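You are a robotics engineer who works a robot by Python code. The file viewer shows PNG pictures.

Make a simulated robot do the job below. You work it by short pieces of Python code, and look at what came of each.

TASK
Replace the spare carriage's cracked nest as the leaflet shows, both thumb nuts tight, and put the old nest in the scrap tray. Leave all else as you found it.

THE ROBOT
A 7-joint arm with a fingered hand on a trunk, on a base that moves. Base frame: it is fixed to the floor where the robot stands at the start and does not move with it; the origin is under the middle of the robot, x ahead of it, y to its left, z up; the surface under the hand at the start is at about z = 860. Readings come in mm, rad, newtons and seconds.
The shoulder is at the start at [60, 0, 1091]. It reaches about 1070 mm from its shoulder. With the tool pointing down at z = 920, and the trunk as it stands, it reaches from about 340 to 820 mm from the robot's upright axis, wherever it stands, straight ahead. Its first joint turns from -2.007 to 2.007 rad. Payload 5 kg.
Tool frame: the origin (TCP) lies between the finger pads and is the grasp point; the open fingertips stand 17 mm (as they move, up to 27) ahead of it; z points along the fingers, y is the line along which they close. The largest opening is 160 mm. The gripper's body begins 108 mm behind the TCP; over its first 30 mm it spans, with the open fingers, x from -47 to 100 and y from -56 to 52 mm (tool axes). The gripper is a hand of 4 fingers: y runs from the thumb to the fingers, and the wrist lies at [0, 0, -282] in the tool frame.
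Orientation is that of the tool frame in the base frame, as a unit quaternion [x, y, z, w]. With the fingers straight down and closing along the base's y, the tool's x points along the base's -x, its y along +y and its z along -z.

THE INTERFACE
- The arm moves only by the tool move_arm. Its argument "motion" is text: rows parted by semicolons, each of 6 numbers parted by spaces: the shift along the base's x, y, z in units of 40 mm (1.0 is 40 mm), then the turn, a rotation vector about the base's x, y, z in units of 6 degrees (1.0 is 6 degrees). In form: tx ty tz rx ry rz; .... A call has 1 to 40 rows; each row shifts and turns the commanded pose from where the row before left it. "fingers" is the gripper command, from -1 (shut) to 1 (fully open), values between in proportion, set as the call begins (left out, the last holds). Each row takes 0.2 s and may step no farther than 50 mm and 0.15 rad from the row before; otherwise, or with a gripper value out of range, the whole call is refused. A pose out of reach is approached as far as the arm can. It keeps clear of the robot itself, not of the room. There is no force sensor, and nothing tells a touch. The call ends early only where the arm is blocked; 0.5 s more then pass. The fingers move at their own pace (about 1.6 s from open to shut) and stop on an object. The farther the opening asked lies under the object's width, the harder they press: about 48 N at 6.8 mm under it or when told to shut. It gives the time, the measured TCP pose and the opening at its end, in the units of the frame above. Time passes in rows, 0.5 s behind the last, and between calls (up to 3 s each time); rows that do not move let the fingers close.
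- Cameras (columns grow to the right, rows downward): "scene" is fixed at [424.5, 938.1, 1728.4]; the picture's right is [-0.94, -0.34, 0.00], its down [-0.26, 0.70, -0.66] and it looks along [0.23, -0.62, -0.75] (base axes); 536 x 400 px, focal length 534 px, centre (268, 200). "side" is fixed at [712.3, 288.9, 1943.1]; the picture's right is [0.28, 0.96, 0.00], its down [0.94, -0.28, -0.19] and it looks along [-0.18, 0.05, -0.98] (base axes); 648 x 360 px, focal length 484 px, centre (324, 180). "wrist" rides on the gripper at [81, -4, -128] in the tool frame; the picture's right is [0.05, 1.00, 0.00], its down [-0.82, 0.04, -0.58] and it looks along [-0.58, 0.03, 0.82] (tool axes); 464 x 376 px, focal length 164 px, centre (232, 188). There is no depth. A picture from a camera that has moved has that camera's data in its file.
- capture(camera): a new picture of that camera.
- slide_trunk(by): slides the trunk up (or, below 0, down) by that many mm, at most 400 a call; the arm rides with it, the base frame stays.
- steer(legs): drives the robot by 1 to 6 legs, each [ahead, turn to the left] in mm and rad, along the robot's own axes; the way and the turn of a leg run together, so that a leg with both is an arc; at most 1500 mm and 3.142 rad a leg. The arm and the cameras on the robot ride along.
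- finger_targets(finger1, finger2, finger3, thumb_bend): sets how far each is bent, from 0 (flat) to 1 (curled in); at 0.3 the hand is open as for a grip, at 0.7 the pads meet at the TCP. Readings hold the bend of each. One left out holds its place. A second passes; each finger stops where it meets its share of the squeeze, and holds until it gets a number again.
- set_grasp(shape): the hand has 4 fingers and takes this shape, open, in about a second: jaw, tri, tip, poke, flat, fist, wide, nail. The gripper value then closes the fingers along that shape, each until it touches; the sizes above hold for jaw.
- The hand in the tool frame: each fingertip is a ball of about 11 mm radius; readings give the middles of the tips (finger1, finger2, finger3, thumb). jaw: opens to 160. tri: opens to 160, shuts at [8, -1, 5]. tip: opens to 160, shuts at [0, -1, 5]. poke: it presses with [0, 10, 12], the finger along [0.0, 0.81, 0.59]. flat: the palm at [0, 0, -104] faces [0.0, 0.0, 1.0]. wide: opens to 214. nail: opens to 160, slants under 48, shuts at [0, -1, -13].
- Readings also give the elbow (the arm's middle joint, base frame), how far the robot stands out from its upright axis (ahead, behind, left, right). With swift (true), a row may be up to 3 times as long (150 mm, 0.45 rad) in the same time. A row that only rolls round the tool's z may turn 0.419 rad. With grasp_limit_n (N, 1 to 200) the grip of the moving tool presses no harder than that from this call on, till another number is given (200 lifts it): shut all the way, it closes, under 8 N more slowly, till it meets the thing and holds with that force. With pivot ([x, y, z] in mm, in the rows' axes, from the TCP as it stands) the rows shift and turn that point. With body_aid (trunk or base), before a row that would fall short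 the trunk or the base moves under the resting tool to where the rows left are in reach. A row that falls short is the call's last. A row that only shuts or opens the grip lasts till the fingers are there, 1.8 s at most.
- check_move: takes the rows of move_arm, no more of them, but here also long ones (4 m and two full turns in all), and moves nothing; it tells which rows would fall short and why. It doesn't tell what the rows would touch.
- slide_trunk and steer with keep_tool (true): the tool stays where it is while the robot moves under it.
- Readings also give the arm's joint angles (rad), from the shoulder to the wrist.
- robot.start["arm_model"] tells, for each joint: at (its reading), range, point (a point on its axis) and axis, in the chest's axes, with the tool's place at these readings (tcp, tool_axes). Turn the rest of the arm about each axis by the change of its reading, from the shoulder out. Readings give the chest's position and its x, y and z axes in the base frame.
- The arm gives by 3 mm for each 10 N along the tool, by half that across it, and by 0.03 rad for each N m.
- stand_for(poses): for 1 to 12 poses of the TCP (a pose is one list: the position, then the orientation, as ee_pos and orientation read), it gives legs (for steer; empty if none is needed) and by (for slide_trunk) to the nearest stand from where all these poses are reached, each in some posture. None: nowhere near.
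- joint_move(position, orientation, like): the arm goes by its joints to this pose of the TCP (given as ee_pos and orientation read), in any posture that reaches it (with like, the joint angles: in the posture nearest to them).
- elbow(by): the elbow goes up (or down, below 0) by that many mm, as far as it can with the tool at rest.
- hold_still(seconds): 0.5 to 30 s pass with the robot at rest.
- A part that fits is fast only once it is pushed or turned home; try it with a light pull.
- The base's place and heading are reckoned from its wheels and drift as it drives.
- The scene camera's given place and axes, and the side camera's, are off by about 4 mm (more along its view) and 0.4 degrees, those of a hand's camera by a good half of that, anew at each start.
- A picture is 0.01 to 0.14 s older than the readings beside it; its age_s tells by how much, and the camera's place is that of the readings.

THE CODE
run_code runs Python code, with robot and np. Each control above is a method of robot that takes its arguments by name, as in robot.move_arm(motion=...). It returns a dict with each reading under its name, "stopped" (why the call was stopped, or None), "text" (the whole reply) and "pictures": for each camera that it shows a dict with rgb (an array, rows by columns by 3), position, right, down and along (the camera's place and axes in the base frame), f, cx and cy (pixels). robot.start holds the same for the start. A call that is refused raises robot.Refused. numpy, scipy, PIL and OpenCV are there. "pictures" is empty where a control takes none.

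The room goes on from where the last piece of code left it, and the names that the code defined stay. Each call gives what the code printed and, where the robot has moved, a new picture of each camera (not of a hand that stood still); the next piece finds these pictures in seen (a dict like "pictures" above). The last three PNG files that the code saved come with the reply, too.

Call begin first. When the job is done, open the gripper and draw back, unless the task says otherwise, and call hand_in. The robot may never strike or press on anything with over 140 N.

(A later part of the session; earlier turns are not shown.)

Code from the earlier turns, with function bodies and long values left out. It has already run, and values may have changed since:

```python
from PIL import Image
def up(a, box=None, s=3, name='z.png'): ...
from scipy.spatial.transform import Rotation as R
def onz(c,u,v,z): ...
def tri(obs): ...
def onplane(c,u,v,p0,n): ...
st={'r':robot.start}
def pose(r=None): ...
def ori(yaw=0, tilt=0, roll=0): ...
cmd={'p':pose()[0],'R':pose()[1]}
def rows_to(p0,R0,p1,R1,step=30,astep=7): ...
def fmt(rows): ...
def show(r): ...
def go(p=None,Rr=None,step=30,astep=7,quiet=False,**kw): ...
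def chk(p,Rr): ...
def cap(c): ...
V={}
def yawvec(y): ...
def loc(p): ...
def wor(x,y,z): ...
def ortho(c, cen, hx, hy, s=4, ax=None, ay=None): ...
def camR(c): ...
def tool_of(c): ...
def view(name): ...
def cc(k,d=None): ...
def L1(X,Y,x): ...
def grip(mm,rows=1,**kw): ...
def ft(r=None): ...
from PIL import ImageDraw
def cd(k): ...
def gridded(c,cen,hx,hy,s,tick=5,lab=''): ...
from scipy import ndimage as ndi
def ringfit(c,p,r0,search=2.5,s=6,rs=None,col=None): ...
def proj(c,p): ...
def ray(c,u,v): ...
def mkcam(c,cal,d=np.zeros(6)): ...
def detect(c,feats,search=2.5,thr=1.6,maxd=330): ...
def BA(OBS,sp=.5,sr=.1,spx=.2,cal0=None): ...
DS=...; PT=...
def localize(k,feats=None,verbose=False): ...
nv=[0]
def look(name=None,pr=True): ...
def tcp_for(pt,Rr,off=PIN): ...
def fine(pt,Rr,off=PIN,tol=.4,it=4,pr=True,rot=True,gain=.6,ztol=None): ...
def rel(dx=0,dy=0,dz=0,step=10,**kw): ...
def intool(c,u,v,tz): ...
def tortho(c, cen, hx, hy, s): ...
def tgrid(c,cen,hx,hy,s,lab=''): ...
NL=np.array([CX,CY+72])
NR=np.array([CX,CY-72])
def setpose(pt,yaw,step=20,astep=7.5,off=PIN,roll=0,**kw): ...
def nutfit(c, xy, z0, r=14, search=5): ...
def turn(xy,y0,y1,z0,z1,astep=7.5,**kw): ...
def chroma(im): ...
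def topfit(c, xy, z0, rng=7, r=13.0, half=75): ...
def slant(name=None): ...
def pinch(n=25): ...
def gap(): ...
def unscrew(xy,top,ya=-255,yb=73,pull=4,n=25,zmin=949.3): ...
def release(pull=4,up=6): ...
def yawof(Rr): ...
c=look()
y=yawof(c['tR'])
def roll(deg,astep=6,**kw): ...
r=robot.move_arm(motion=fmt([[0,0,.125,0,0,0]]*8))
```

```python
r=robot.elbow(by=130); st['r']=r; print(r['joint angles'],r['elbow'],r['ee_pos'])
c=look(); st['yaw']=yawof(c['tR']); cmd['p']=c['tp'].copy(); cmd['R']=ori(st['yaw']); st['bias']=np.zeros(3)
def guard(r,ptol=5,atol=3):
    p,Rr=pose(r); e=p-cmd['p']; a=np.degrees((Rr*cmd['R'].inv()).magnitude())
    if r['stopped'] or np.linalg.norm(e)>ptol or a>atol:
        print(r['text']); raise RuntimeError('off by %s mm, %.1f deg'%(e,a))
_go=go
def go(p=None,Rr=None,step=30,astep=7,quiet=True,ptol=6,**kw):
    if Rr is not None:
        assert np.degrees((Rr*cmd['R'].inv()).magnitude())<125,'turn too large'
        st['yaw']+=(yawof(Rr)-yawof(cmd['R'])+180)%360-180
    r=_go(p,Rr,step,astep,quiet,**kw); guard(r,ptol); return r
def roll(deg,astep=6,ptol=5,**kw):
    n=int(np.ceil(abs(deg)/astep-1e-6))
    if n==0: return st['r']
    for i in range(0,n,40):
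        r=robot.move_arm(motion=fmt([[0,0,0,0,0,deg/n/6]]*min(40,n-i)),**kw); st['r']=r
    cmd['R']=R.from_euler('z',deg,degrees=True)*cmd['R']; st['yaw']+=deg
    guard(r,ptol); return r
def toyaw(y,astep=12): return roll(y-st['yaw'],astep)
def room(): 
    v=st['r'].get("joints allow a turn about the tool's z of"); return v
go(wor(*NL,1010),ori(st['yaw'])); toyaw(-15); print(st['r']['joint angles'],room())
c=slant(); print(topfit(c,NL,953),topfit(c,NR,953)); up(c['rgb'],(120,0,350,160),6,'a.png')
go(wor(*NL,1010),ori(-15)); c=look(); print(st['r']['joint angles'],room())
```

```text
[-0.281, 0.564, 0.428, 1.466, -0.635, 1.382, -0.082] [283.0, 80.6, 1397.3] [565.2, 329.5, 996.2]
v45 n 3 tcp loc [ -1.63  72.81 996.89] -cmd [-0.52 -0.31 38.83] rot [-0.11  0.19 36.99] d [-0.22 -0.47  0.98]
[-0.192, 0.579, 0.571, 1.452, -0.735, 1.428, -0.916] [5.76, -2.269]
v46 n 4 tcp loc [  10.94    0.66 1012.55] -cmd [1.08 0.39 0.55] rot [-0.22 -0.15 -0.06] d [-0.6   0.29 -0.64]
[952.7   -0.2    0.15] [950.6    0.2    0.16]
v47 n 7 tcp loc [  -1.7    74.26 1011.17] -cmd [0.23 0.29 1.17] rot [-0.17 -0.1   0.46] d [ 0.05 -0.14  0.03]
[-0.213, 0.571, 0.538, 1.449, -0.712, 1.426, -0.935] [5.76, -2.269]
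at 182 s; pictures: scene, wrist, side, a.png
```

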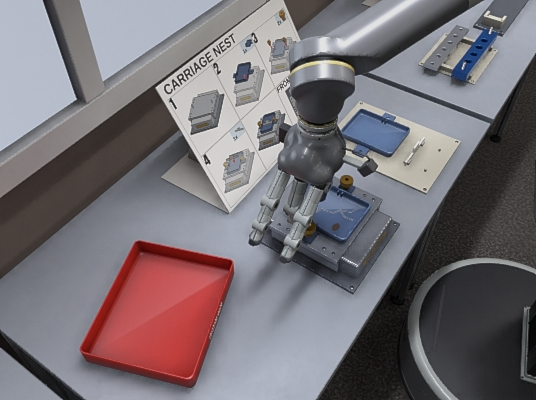

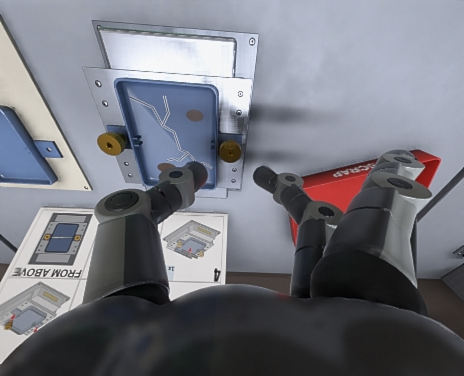

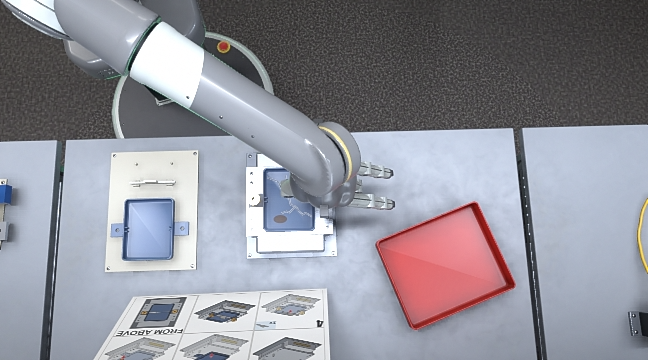

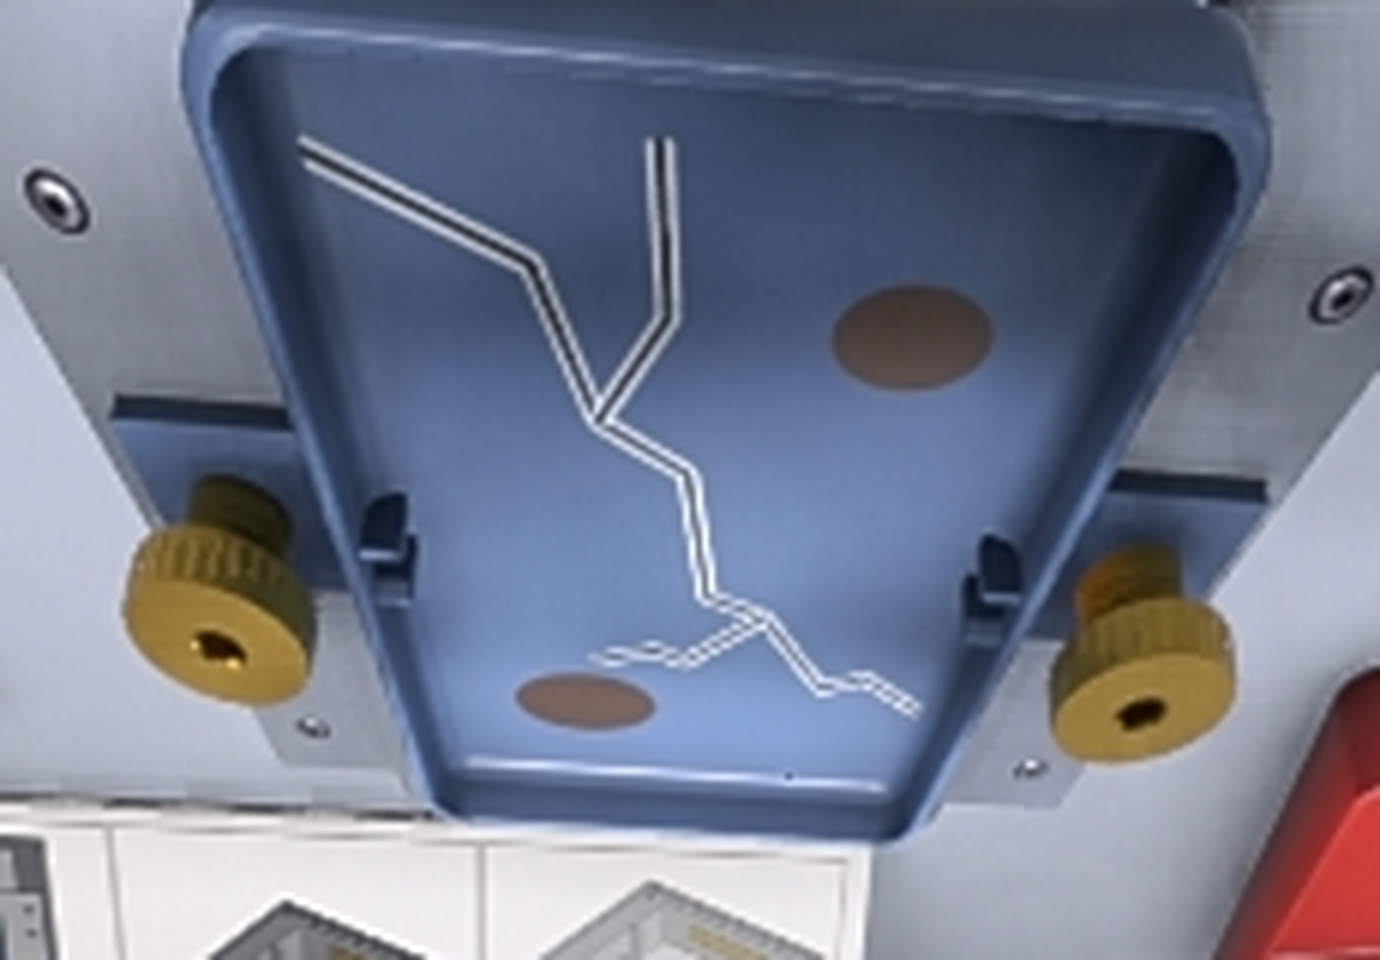

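```python
import time
def above(xy,z,yaw):
    # tool axis on the stud, TCP at height z (free air), then refine
    toyaw(yaw); go(wor(*xy,z)+st['bias'],None,step=15)
def centre(xy,z,it=2,yoff=0,tol=.7):
    tgt=wor(*xy,z)
    for i in range(it):
        c=look(pr=False); e=tgt+c['tR'].apply([0,yoff,0])-c['tp']
        if np.abs(e).max()<tol: break
        go(cmd['p']+.6*e)
    return e
def short(n,sgn,mid=-105,half=19,force=20,op=36,dz=None):
    # n short strokes; sgn +1 unscrews. starts and ends with the fingers open
    dz=sgn*2*half/360 if dz is None else dz; log=[]
    for i in range(n):
        roll(mid-sgn*half-st['yaw'],astep=13,ptol=4.5)
        grip(0,grasp_limit_n=force); o=st['r']['opening']
        r=roll(sgn*2*half,astep=7.6,ptol=4.5); log.append((o,r['opening'],*(loc(pose(r)[0])-loc(cmd['p']))))
        grip(op)
        if (i%3==2): rel(dz=3*dz)
    return np.array(log)
t0=time.time()
grip(38); above(NL,975,-105); print(centre(NL,975,yoff=1)); rel(dz=-20.5,step=7); c=look()
lg=short(9,+1); print(lg,time.time()-t0)
c=look(); up(c['rgb'],(150,110,320,230),6,'a.png')
```

```text
[-0.31 -0.97 -0.82]
v50 n 6 tcp loc [ -0.91  72.72 954.45] -cmd [-0.6  -0.17  0.76] rot [0.03 0.47 0.35] d [-0.84 -1.4  -0.38]
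[[21.5  21.1  -0.73  1.41 -0.28]
 [22.4  21.5  -0.89 -0.7   0.22]
 [21.5  21.3  -0.1   0.96  0.52]
 [21.6  21.5  -0.09  0.55 -0.1 ]
 [22.1  21.6  -2.41  0.34 -0.7 ]
 [21.7  20.9  -1.    0.1   0.2 ]
 [21.5  21.    0.4   0.27  0.99]
 [22.8  23.   -0.52  0.23 -1.51]
 [21.6  21.2  -1.36 -0.51 -0.41]] 85.80794405937195
v51 n 2 tcp loc [ -0.88  75.95 956.99] -cmd [0.26 2.94 2.35] rot [-0.03  0.07 -0.12] d [ 2.05  0.3  -0.34]
at 240 s; pictures: scene, wrist, side, a.png
```

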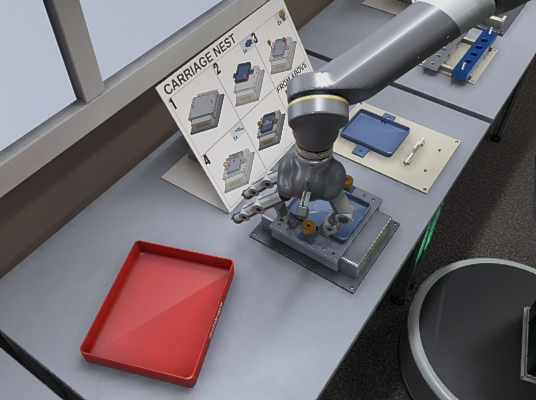

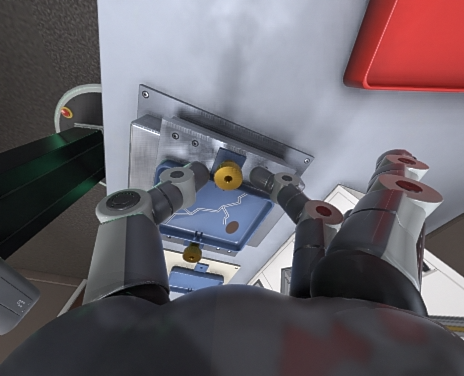

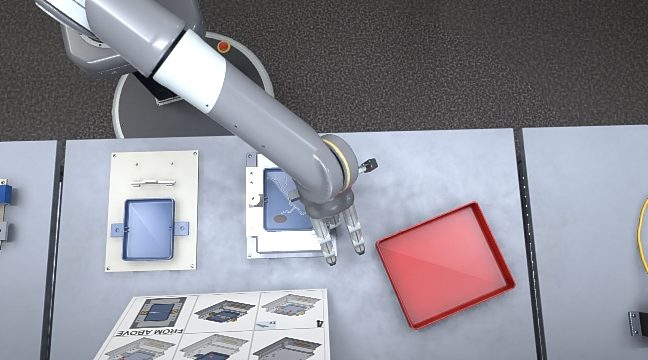

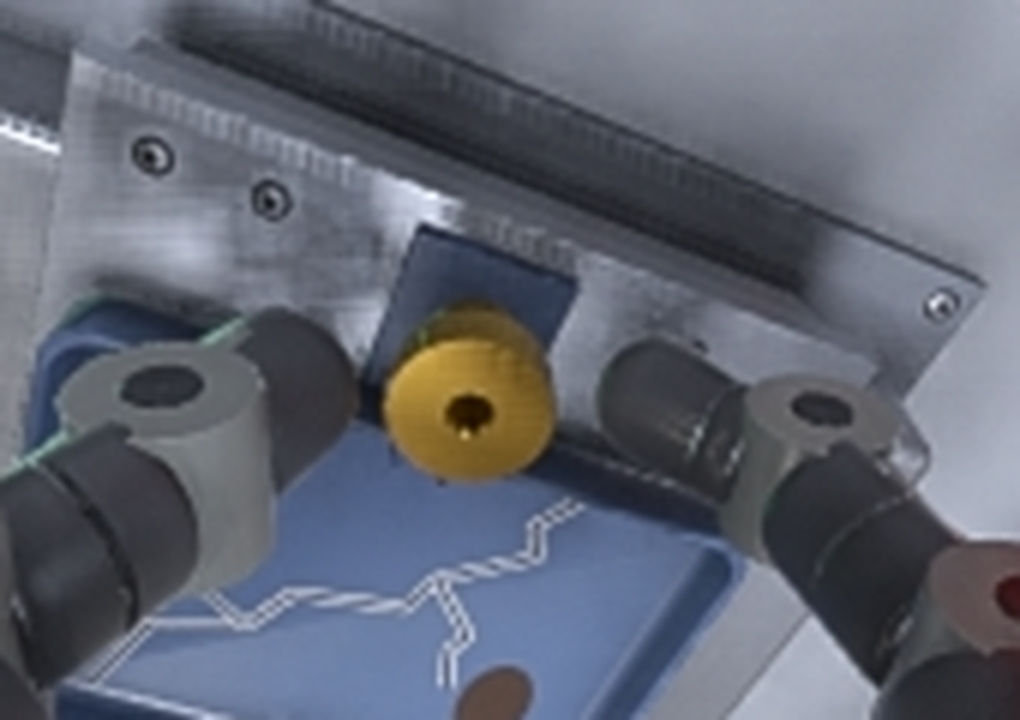

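```python
def pulltest(xy,top,pull=4,force=20):
    grip(0,grasp_limit_n=force); c1=look(pr=False); rel(dz=pull,step=2); c2=look(pr=False)
    a,b=nutfit(c1,xy,top),nutfit(c2,xy,top+pull/2)
    print('pull: tcp %.1f -> %.1f, top %.1f -> %.1f'%(c1['tp'][2],c2['tp'][2],a[0],b[0]))
    return c1,c2
lg=short(11,+1,mid=-106.5,half=16.5,op=33); print(np.abs(lg).max(0))
toyaw(-105); c1,c2=pulltest(NL,954.6)
Image.fromarray(np.hstack([x['rgb'][120:230,170:290] for x in (c1,c2)])).resize((1200,550),Image.LANCZOS).save('a.png')
```

```text
[22.3  22.2   2.5   2.17  1.63]
pull: tcp 955.5 -> 956.6, top 954.2 -> 954.1
at 304 s; pictures: scene, wrist, side, a.png
```

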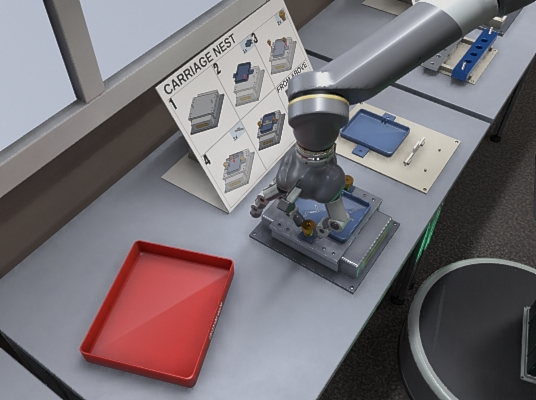

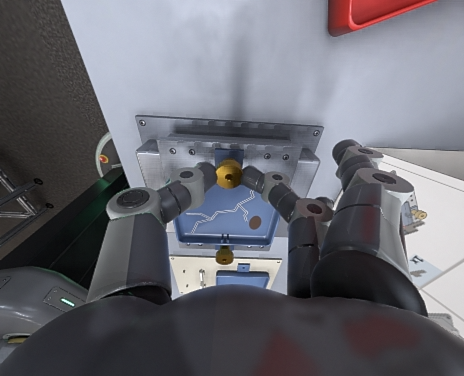

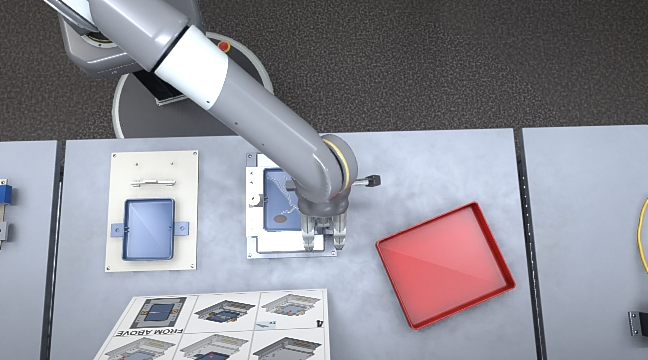

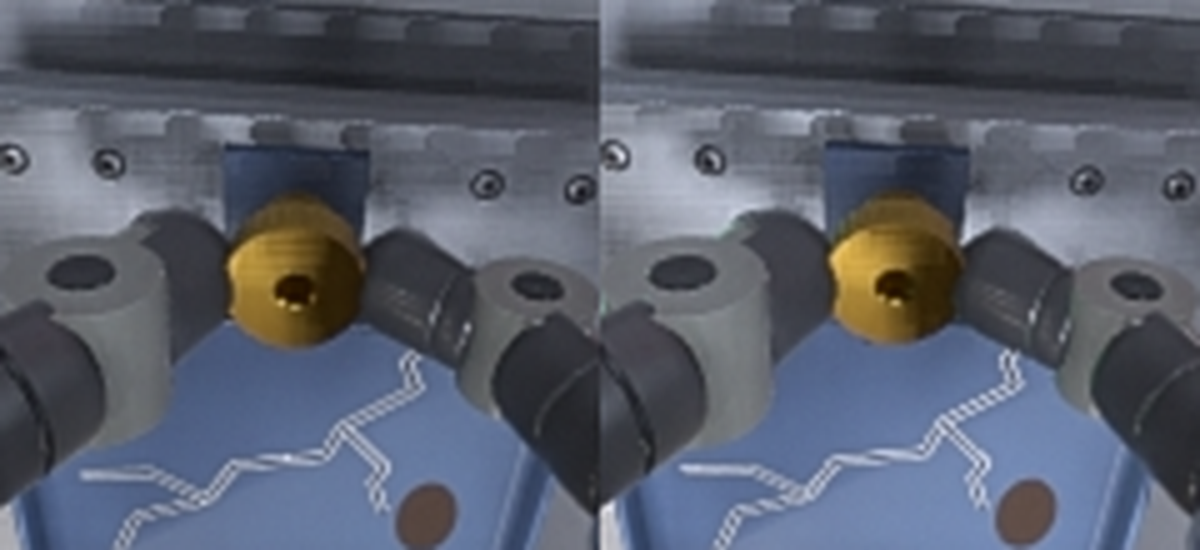

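```python
rel(dz=-4,step=2); grip(33)
lg=short(11,+1,mid=-106.5,half=16.5,op=33); print(np.abs(lg).max(0))
def measure(xy):
    toyaw(-105); grip(40); rel(dz=1010-cmd['p'][2],step=15); toyaw(-15); c=slant()
    print('tops L,R',topfit(c,NL,957,9),topfit(c,NR,957,9)); up(c['rgb'],(120,40,350,170),6,'a.png')
    go(wor(*xy,1010),ori(-15)); return c
c=measure(NL)
```

```text
[23.3  23.1   2.21  1.26  1.12]
v54 n 4 tcp loc [   8.55    1.22 1012.19] -cmd [-1.08  1.55  0.19] rot [-0.26 -0.14 -0.19] d [0.32 0.87 0.39]
tops L,R [954.8    0.2    0.14] [950.6    0.2    0.16]
at 376 s; pictures: scene, wrist, side, a.png
```

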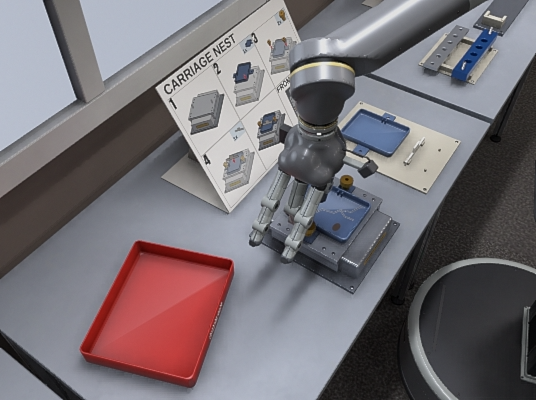

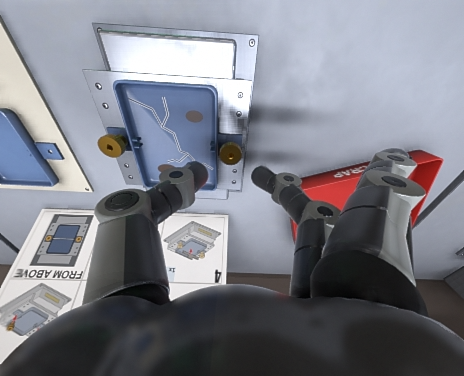

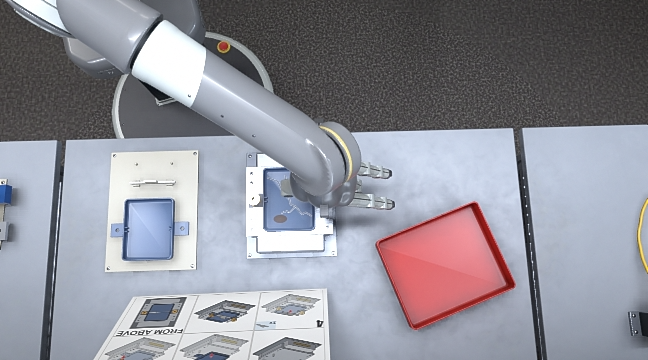

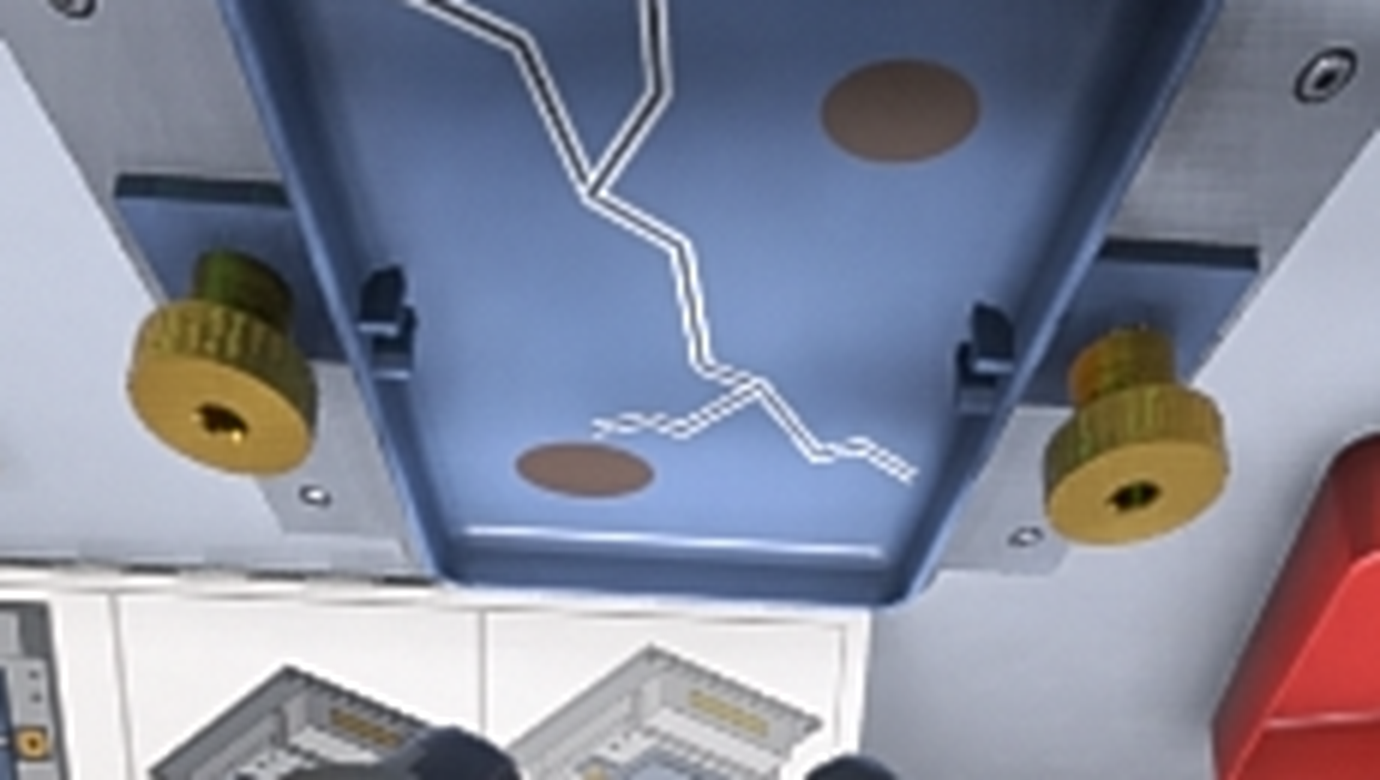

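```python
grip(36); above(NL,975,-105); print(centre(NL,975,yoff=1)); rel(dz=955-cmd['p'][2],step=7); c=look()
c1,c2=pulltest(NL,954.8)
Image.fromarray(np.hstack([x['rgb'][120:230,170:290] for x in (c1,c2)])).resize((1200,550),Image.LANCZOS).save('a.png')
```

```text
[ 1.2   0.26 -0.12]
v57 n 4 tcp loc [ -1.1   74.38 955.43] -cmd [-0.14  0.71  0.43] rot [-0.22  0.56  0.27] d [ 0.45 -0.45  0.46]
pull: tcp 955.3 -> 959.9, top 954.3 -> 960.0
at 384 s; pictures: scene, wrist, side, a.png
```

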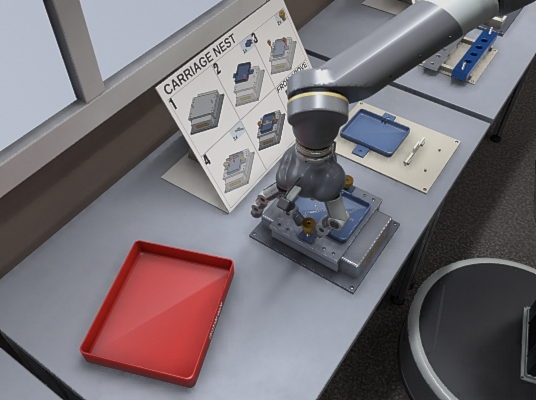

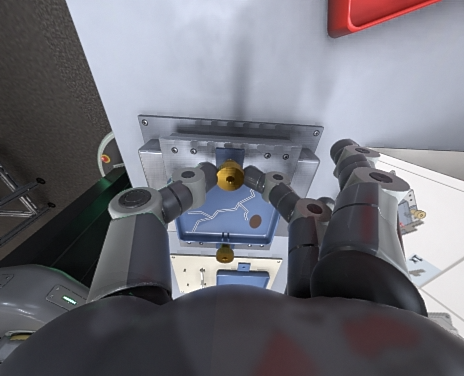

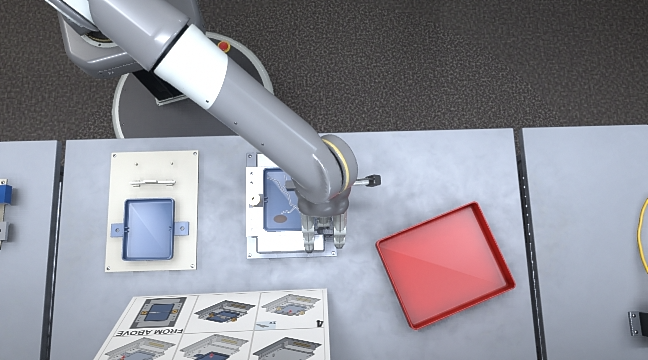

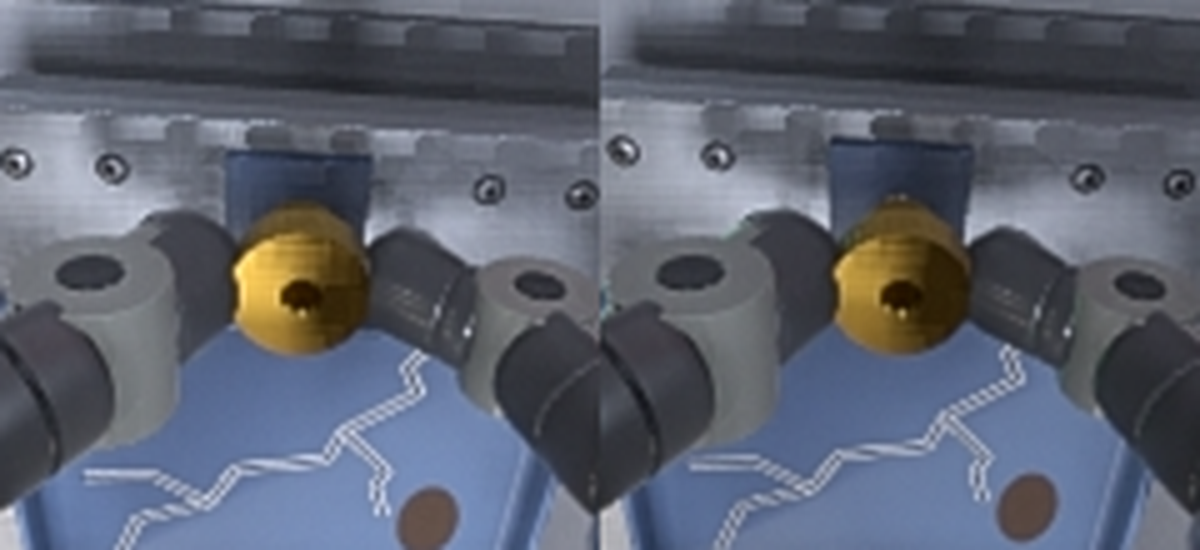

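```python
rel(dz=-4,step=2); grip(34); rel(dz=-2.3,step=2.3)
o=pinch(20); c0=look(); ft()
rel(dz=8,step=2); c1=look()
rel(dz=10,step=2.5); c2=look(); rel(dz=12,step=4); c3=look(); ft()
Image.fromarray(np.hstack([tgrid(x,[4,0,-1.5],26,22,8) for x in (c0,c1,c2,c3)])).save('b.png')
s=cap('scene'); up(s['rgb'],(270,160,390,260),8,'a.png')
```

```text
v60 n 5 tcp loc [ -1.16  73.82 952.78] -cmd [-0.35  0.19  0.08] rot [0.04 0.53 0.23] d [ 0.75 -1.88  0.11]
open 139.2 bend [0.0, 0.66, 0.01, 0.64] tips [[29.7, 126.9, -17.5], [-0.2, 19.3, 5.7], [-29.7, 126.0, -16.1], [-0.4, -22.9, 3.2]]
v61 n 5 tcp loc [ -0.91  74.23 960.74] -cmd [-0.    0.52  0.04] rot [-0.17  0.55  0.22] d [ 0.24 -0.64  0.16]
v62 n 6 tcp loc [ -1.01  74.73 970.38] -cmd [ 0.03  1.02 -0.32] rot [-0.09  0.57  0.28] d [-0.86  0.08 -0.06]
v63 n 4 tcp loc [ -1.98  74.8  982.8 ] -cmd [-0.89  1.34  0.1 ] rot [-0.14  0.47  0.31] d [ 0.21 -0.69  0.27]
open 139.9 bend [0.0, 0.66, 0.0, 0.64] tips [[29.6, 127.7, -18.3], [0.1, 19.8, 5.2], [-29.9, 126.1, -16.8], [-0.4, -22.9, 3.2]]
at 392 s; pictures: scene, wrist, side, b.png, a.png
```

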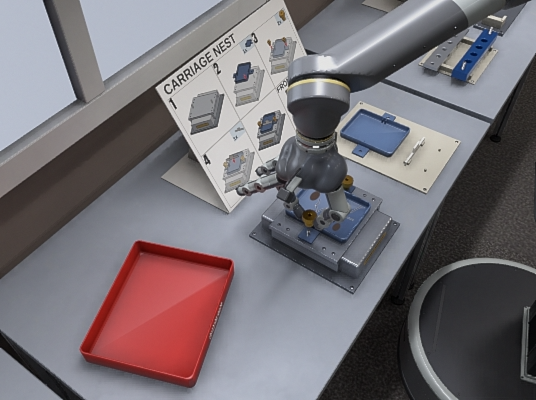

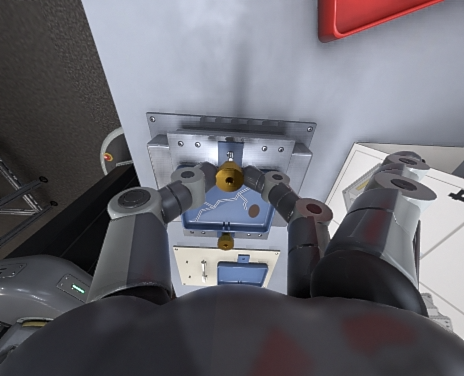

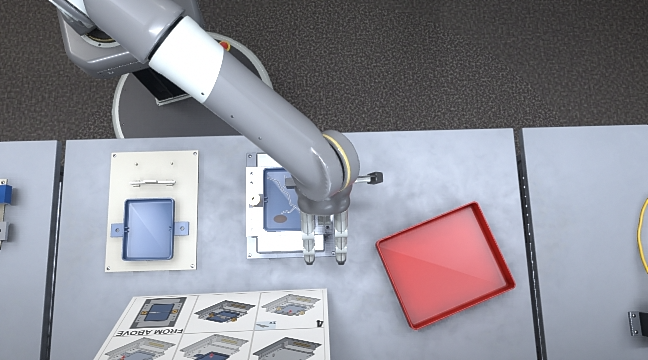

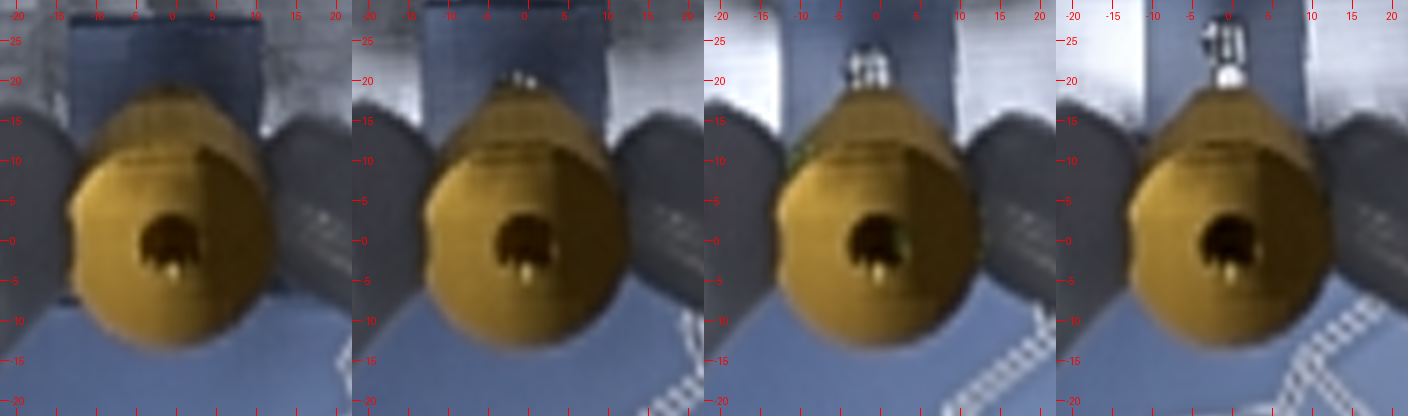

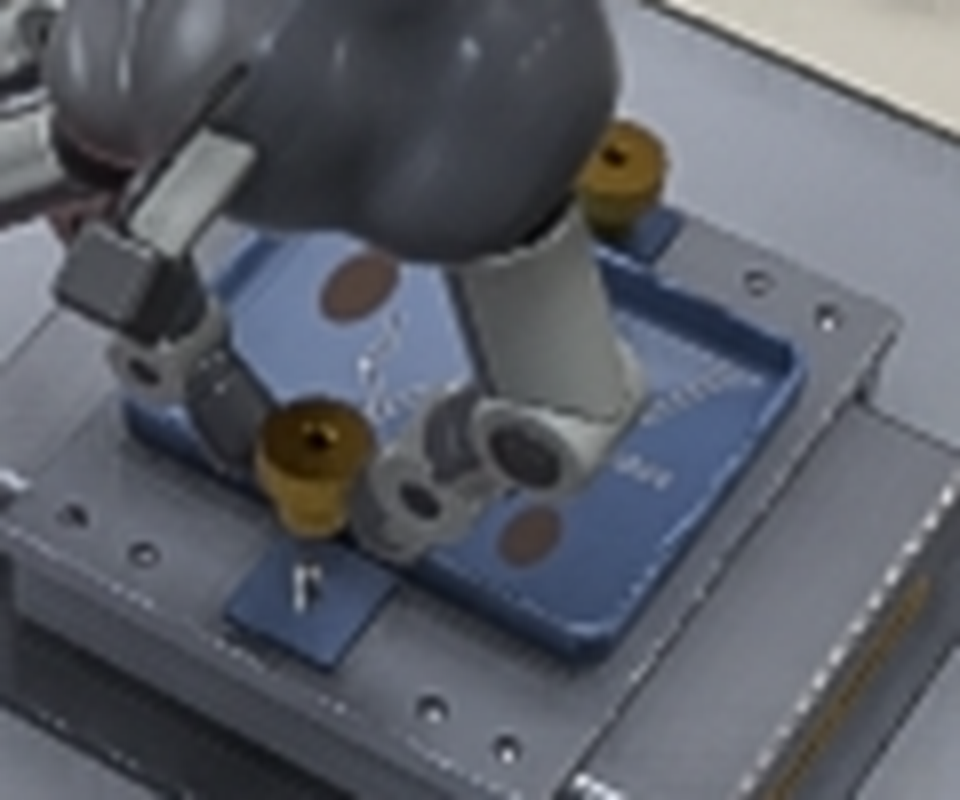

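```python
def tpt(c,p): return c['tR'].inv().apply(np.array(p)-c['tp'])
print('top, bottom at grip',tpt(c0,wor(*NL,955)),tpt(c0,wor(*NL,929.8)))
def nutin(c,ztop):
    # bore centre of the held nut in the tool frame, taking its top at tool z = ztop
    M=c['tR'].as_matrix(); im=tortho(c,[0,0,ztop],9,9,8).astype(float); g=im[...,0]+im[...,1]
    m=g<(np.percentile(g,5)+np.median(g))/2; lab,n=ndi.label(m); k=np.argmax(ndi.sum(m,lab,range(1,n+1)))+1
    ii,jj=np.nonzero(ndi.binary_fill_holes(lab==k)); return np.array([9-(ii.min()+.5)/8-3.7,((jj.min()+jj.max())/2+.5)/8-9])
for x in (c0,c1,c2,c3): print(nutin(x,-2.2))
PL=np.array([-101.7,-267.9]); PR=np.array([-101.7,-347.7])
rel(dz=20,step=5); toyaw(-60,astep=5)
cs=[]
for t in (.33,.66,1):
    xy=NL+(PL-NL)*t; go(wor(*xy,1002),None,step=10); cs.append(look(pr=False)); print(nutin(cs[-1],-2.2))
go(wor(*PL,950),None,step=10); cs.append(look()); print(nutin(cs[-1],-2.2),st['r']['joint angles'])
Image.fromarray(np.hstack([tgrid(x,[4,0,-2.2],26,22,8) for x in cs])).save('b.png')
```

```text
top, bottom at grip [ 0.1  -0.71 -2.22] [ 0.14 -0.48 22.98]
[5.24 2.5 ]
[5.24 2.81]
[5.24 2.75]
[5.24 2.75]
[-0.26 -0.12]
[-0.14  0.  ]
[-0.26 -0.06]
v67 n 1 tcp loc [-102.39 -268.92  950.85] -cmd [-0.93 -0.81  0.85] rot [-0.37  0.19 -0.22] d [ 1.74 -0.8   0.17]
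[-0.39 -0.06] [0.091, -0.068, 0.173, 2.417, -0.237, 0.927, -0.689]
at 406 s; pictures: scene, wrist, side, b.png
```

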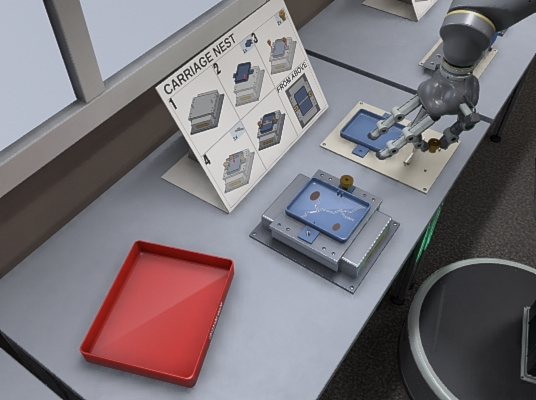

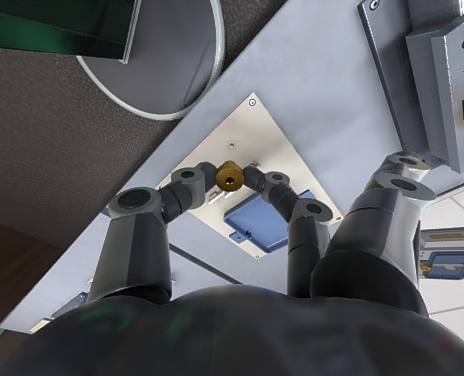

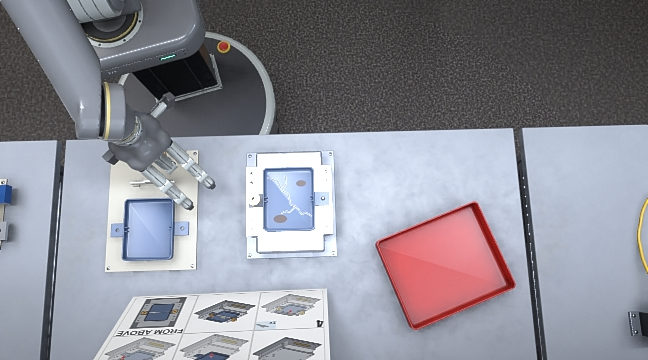

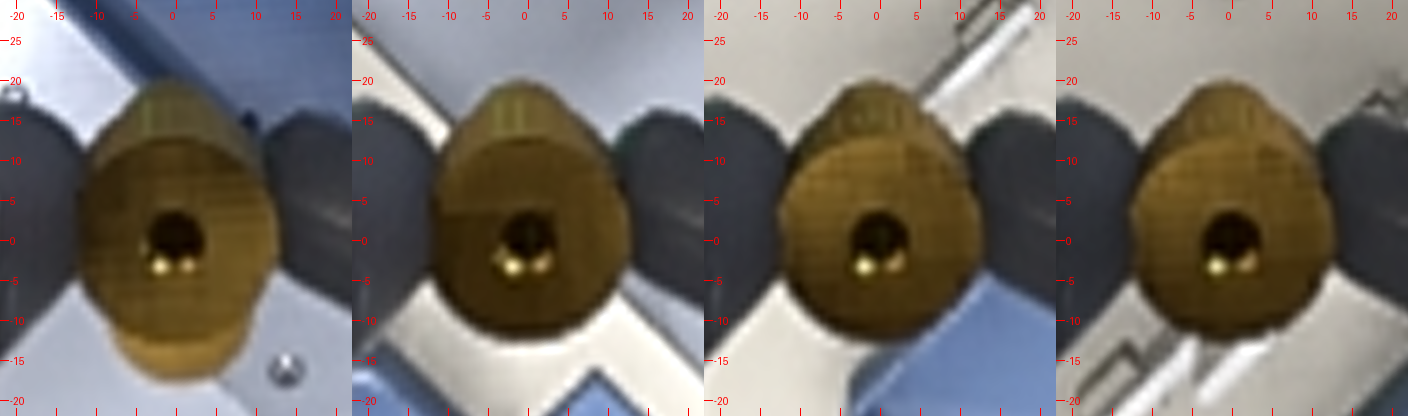

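```python
NOFF=np.array([0.3,-0.4,23.])
go(wor(*PL,915),None,step=10); c=fine(wor(*PL,891),ori(-60),NOFF,it=3,rot=False)
def mark(c,pts,box,s,name):
    im=up(c['rgb'],box,s,name); d=ImageDraw.Draw(im)
    for p,col in pts:
        u,v=(proj(c,p)-np.array(box[:2]))*s; d.line([(u-6,v),(u+6,v)],fill=col); d.line([(u,v-6),(u,v+6)],fill=col)
    im.save(name)
def held(c,off): return c['tp']+c['tR'].apply(off)
mark(c,[(wor(*PL,872),'red'),(wor(*PL,865.7),'blue'),(held(c,NOFF),'lime'),(PT['bNL'],'red')],(190,100,290,200),10,'a.png')
up(c['rgb'],(100,60,380,280),4,'b.png')
s=cap('scene'); up(s['rgb'],(370,100,480,200),9,'c.png')
```

```text
v68 err(ex,ey,z) [ 1.05 -0.05 -0.81] rot [ 0.54 -0.15  0.16]
  v69 err(ex,ey,z) [ 1.02  0.56 -2.42] rot [ 0.4  -0.01  0.06]
  v70 err(ex,ey,z) [-0.85 -0.11  1.91] rot [ 0.44 -0.15  0.03]
  v71 err(ex,ey,z) [0.01 0.33 0.44] rot [ 0.44 -0.11  0.  ]
at 409 s; pictures: scene, wrist, side, a.png, b.png, c.png
```

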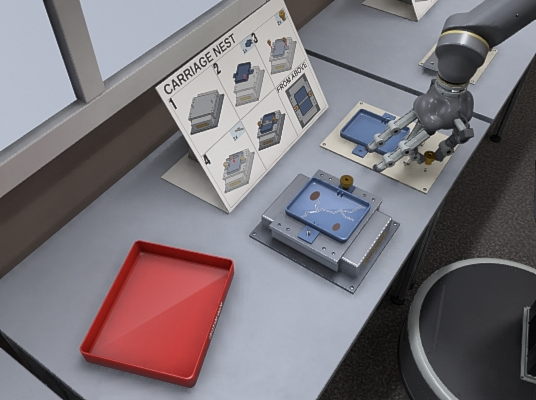

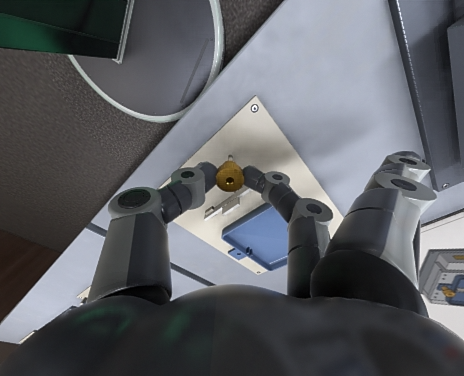

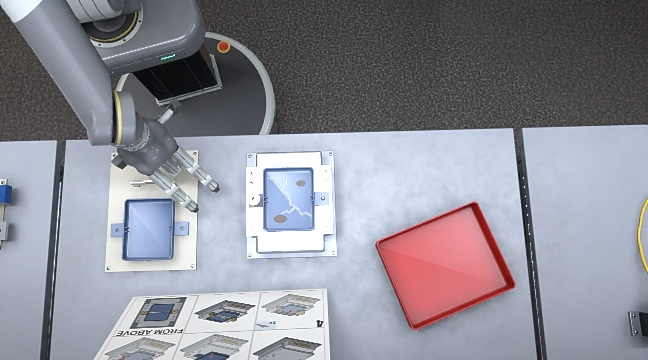

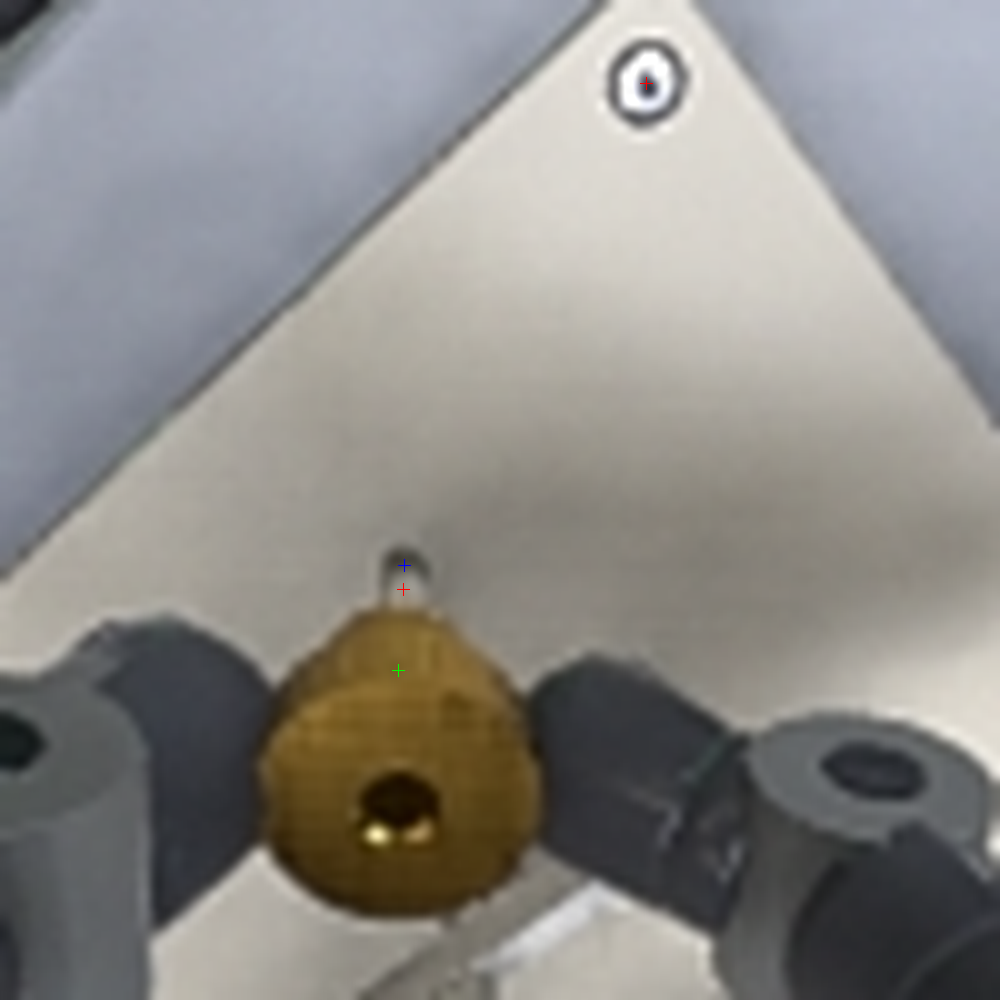

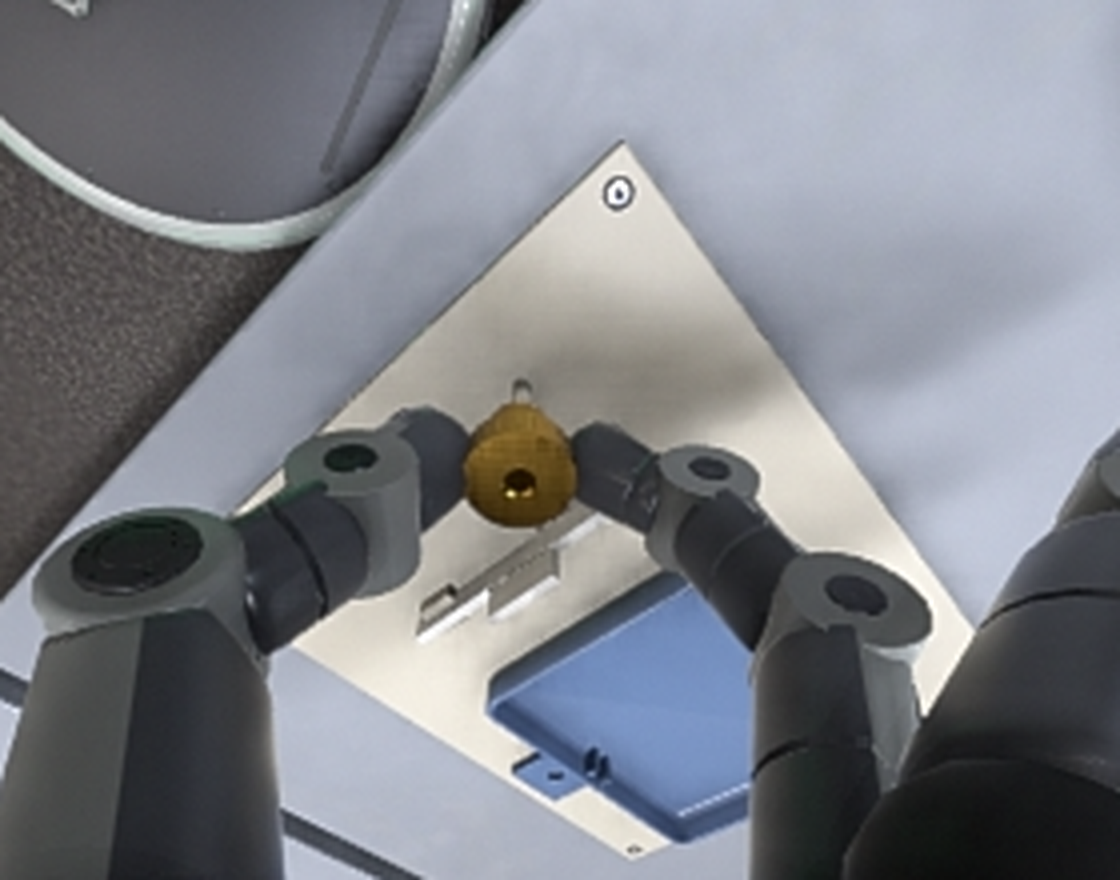

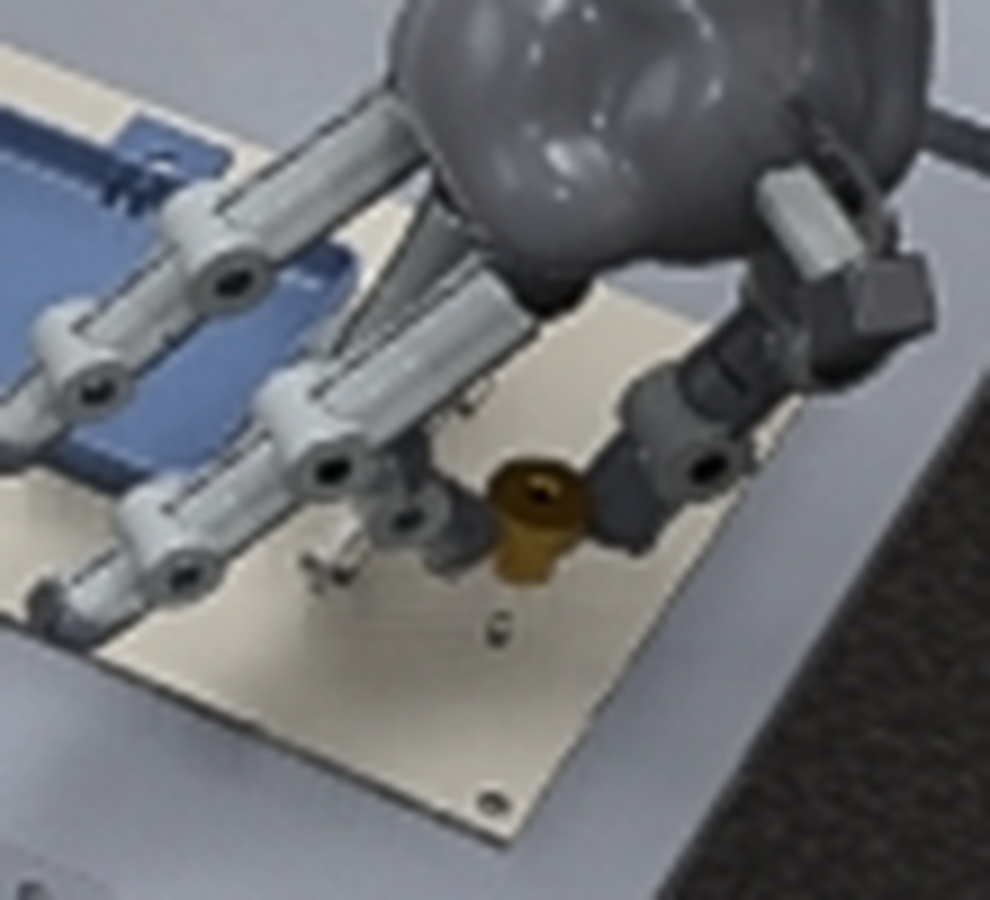

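```python
def descend(xy,off,z1,step=2.5,gain=.5,ztop=None,pr=True):
    cs=[]
    for i in range(12):
        c=look(pr=False); cs.append(c); p=loc(held(c,off)); e=xy-p[:2]
        if pr: print('  z %.1f (cmd %.1f) err'%(p[2],(cmd['p']+cmd['R'].apply(off))[2]),e,nutin(c,ztop) if ztop is not None else '')
        zc=(cmd['p']+cmd['R'].apply(off))[2]
        if p[2]<z1+.4 or zc<z1-2.5: break
        rel(*(gain*e),-min(step,max(1,p[2]-z1)),step=3)
    return cs
rel(dz=-13,step=4); c=fine(wor(*PL,876),ori(-60),NOFF,it=3,rot=False,ztol=1.5)
cs=descend(PL,NOFF,866,ztop=-2.2)
Image.fromarray(np.hstack([tgrid(x,[4,0,-2.2],26,20,6) for x in cs[-6:]])).save('b.png')
s=cap('scene'); up(s['rgb'],(370,100,480,200),9,'c.png')
```

```text
v72 err(ex,ey,z) [ 0.83  0.42 -2.32] rot [ 0.5  -0.15  0.09]
  v73 err(ex,ey,z) [-0.14 -0.32 -0.93] rot [ 0.47 -0.18  0.07]
  z 876.9 (cmd 876.8) err [-0.14 -0.32] [-0.26 -0.75]
  z 873.2 (cmd 874.3) err [-1.13  0.56] [-0.26 -0.75]
  z 871.3 (cmd 871.8) err [0.82 0.16] [-0.26 -0.12]
  z 869.7 (cmd 869.3) err [0.03 0.54] [-0.26 -0.5 ]
  z 866.3 (cmd 866.8) err [-0.08  0.46] [-0.26 -0.5 ]
at 413 s; pictures: scene, wrist, side, b.png, c.png
```

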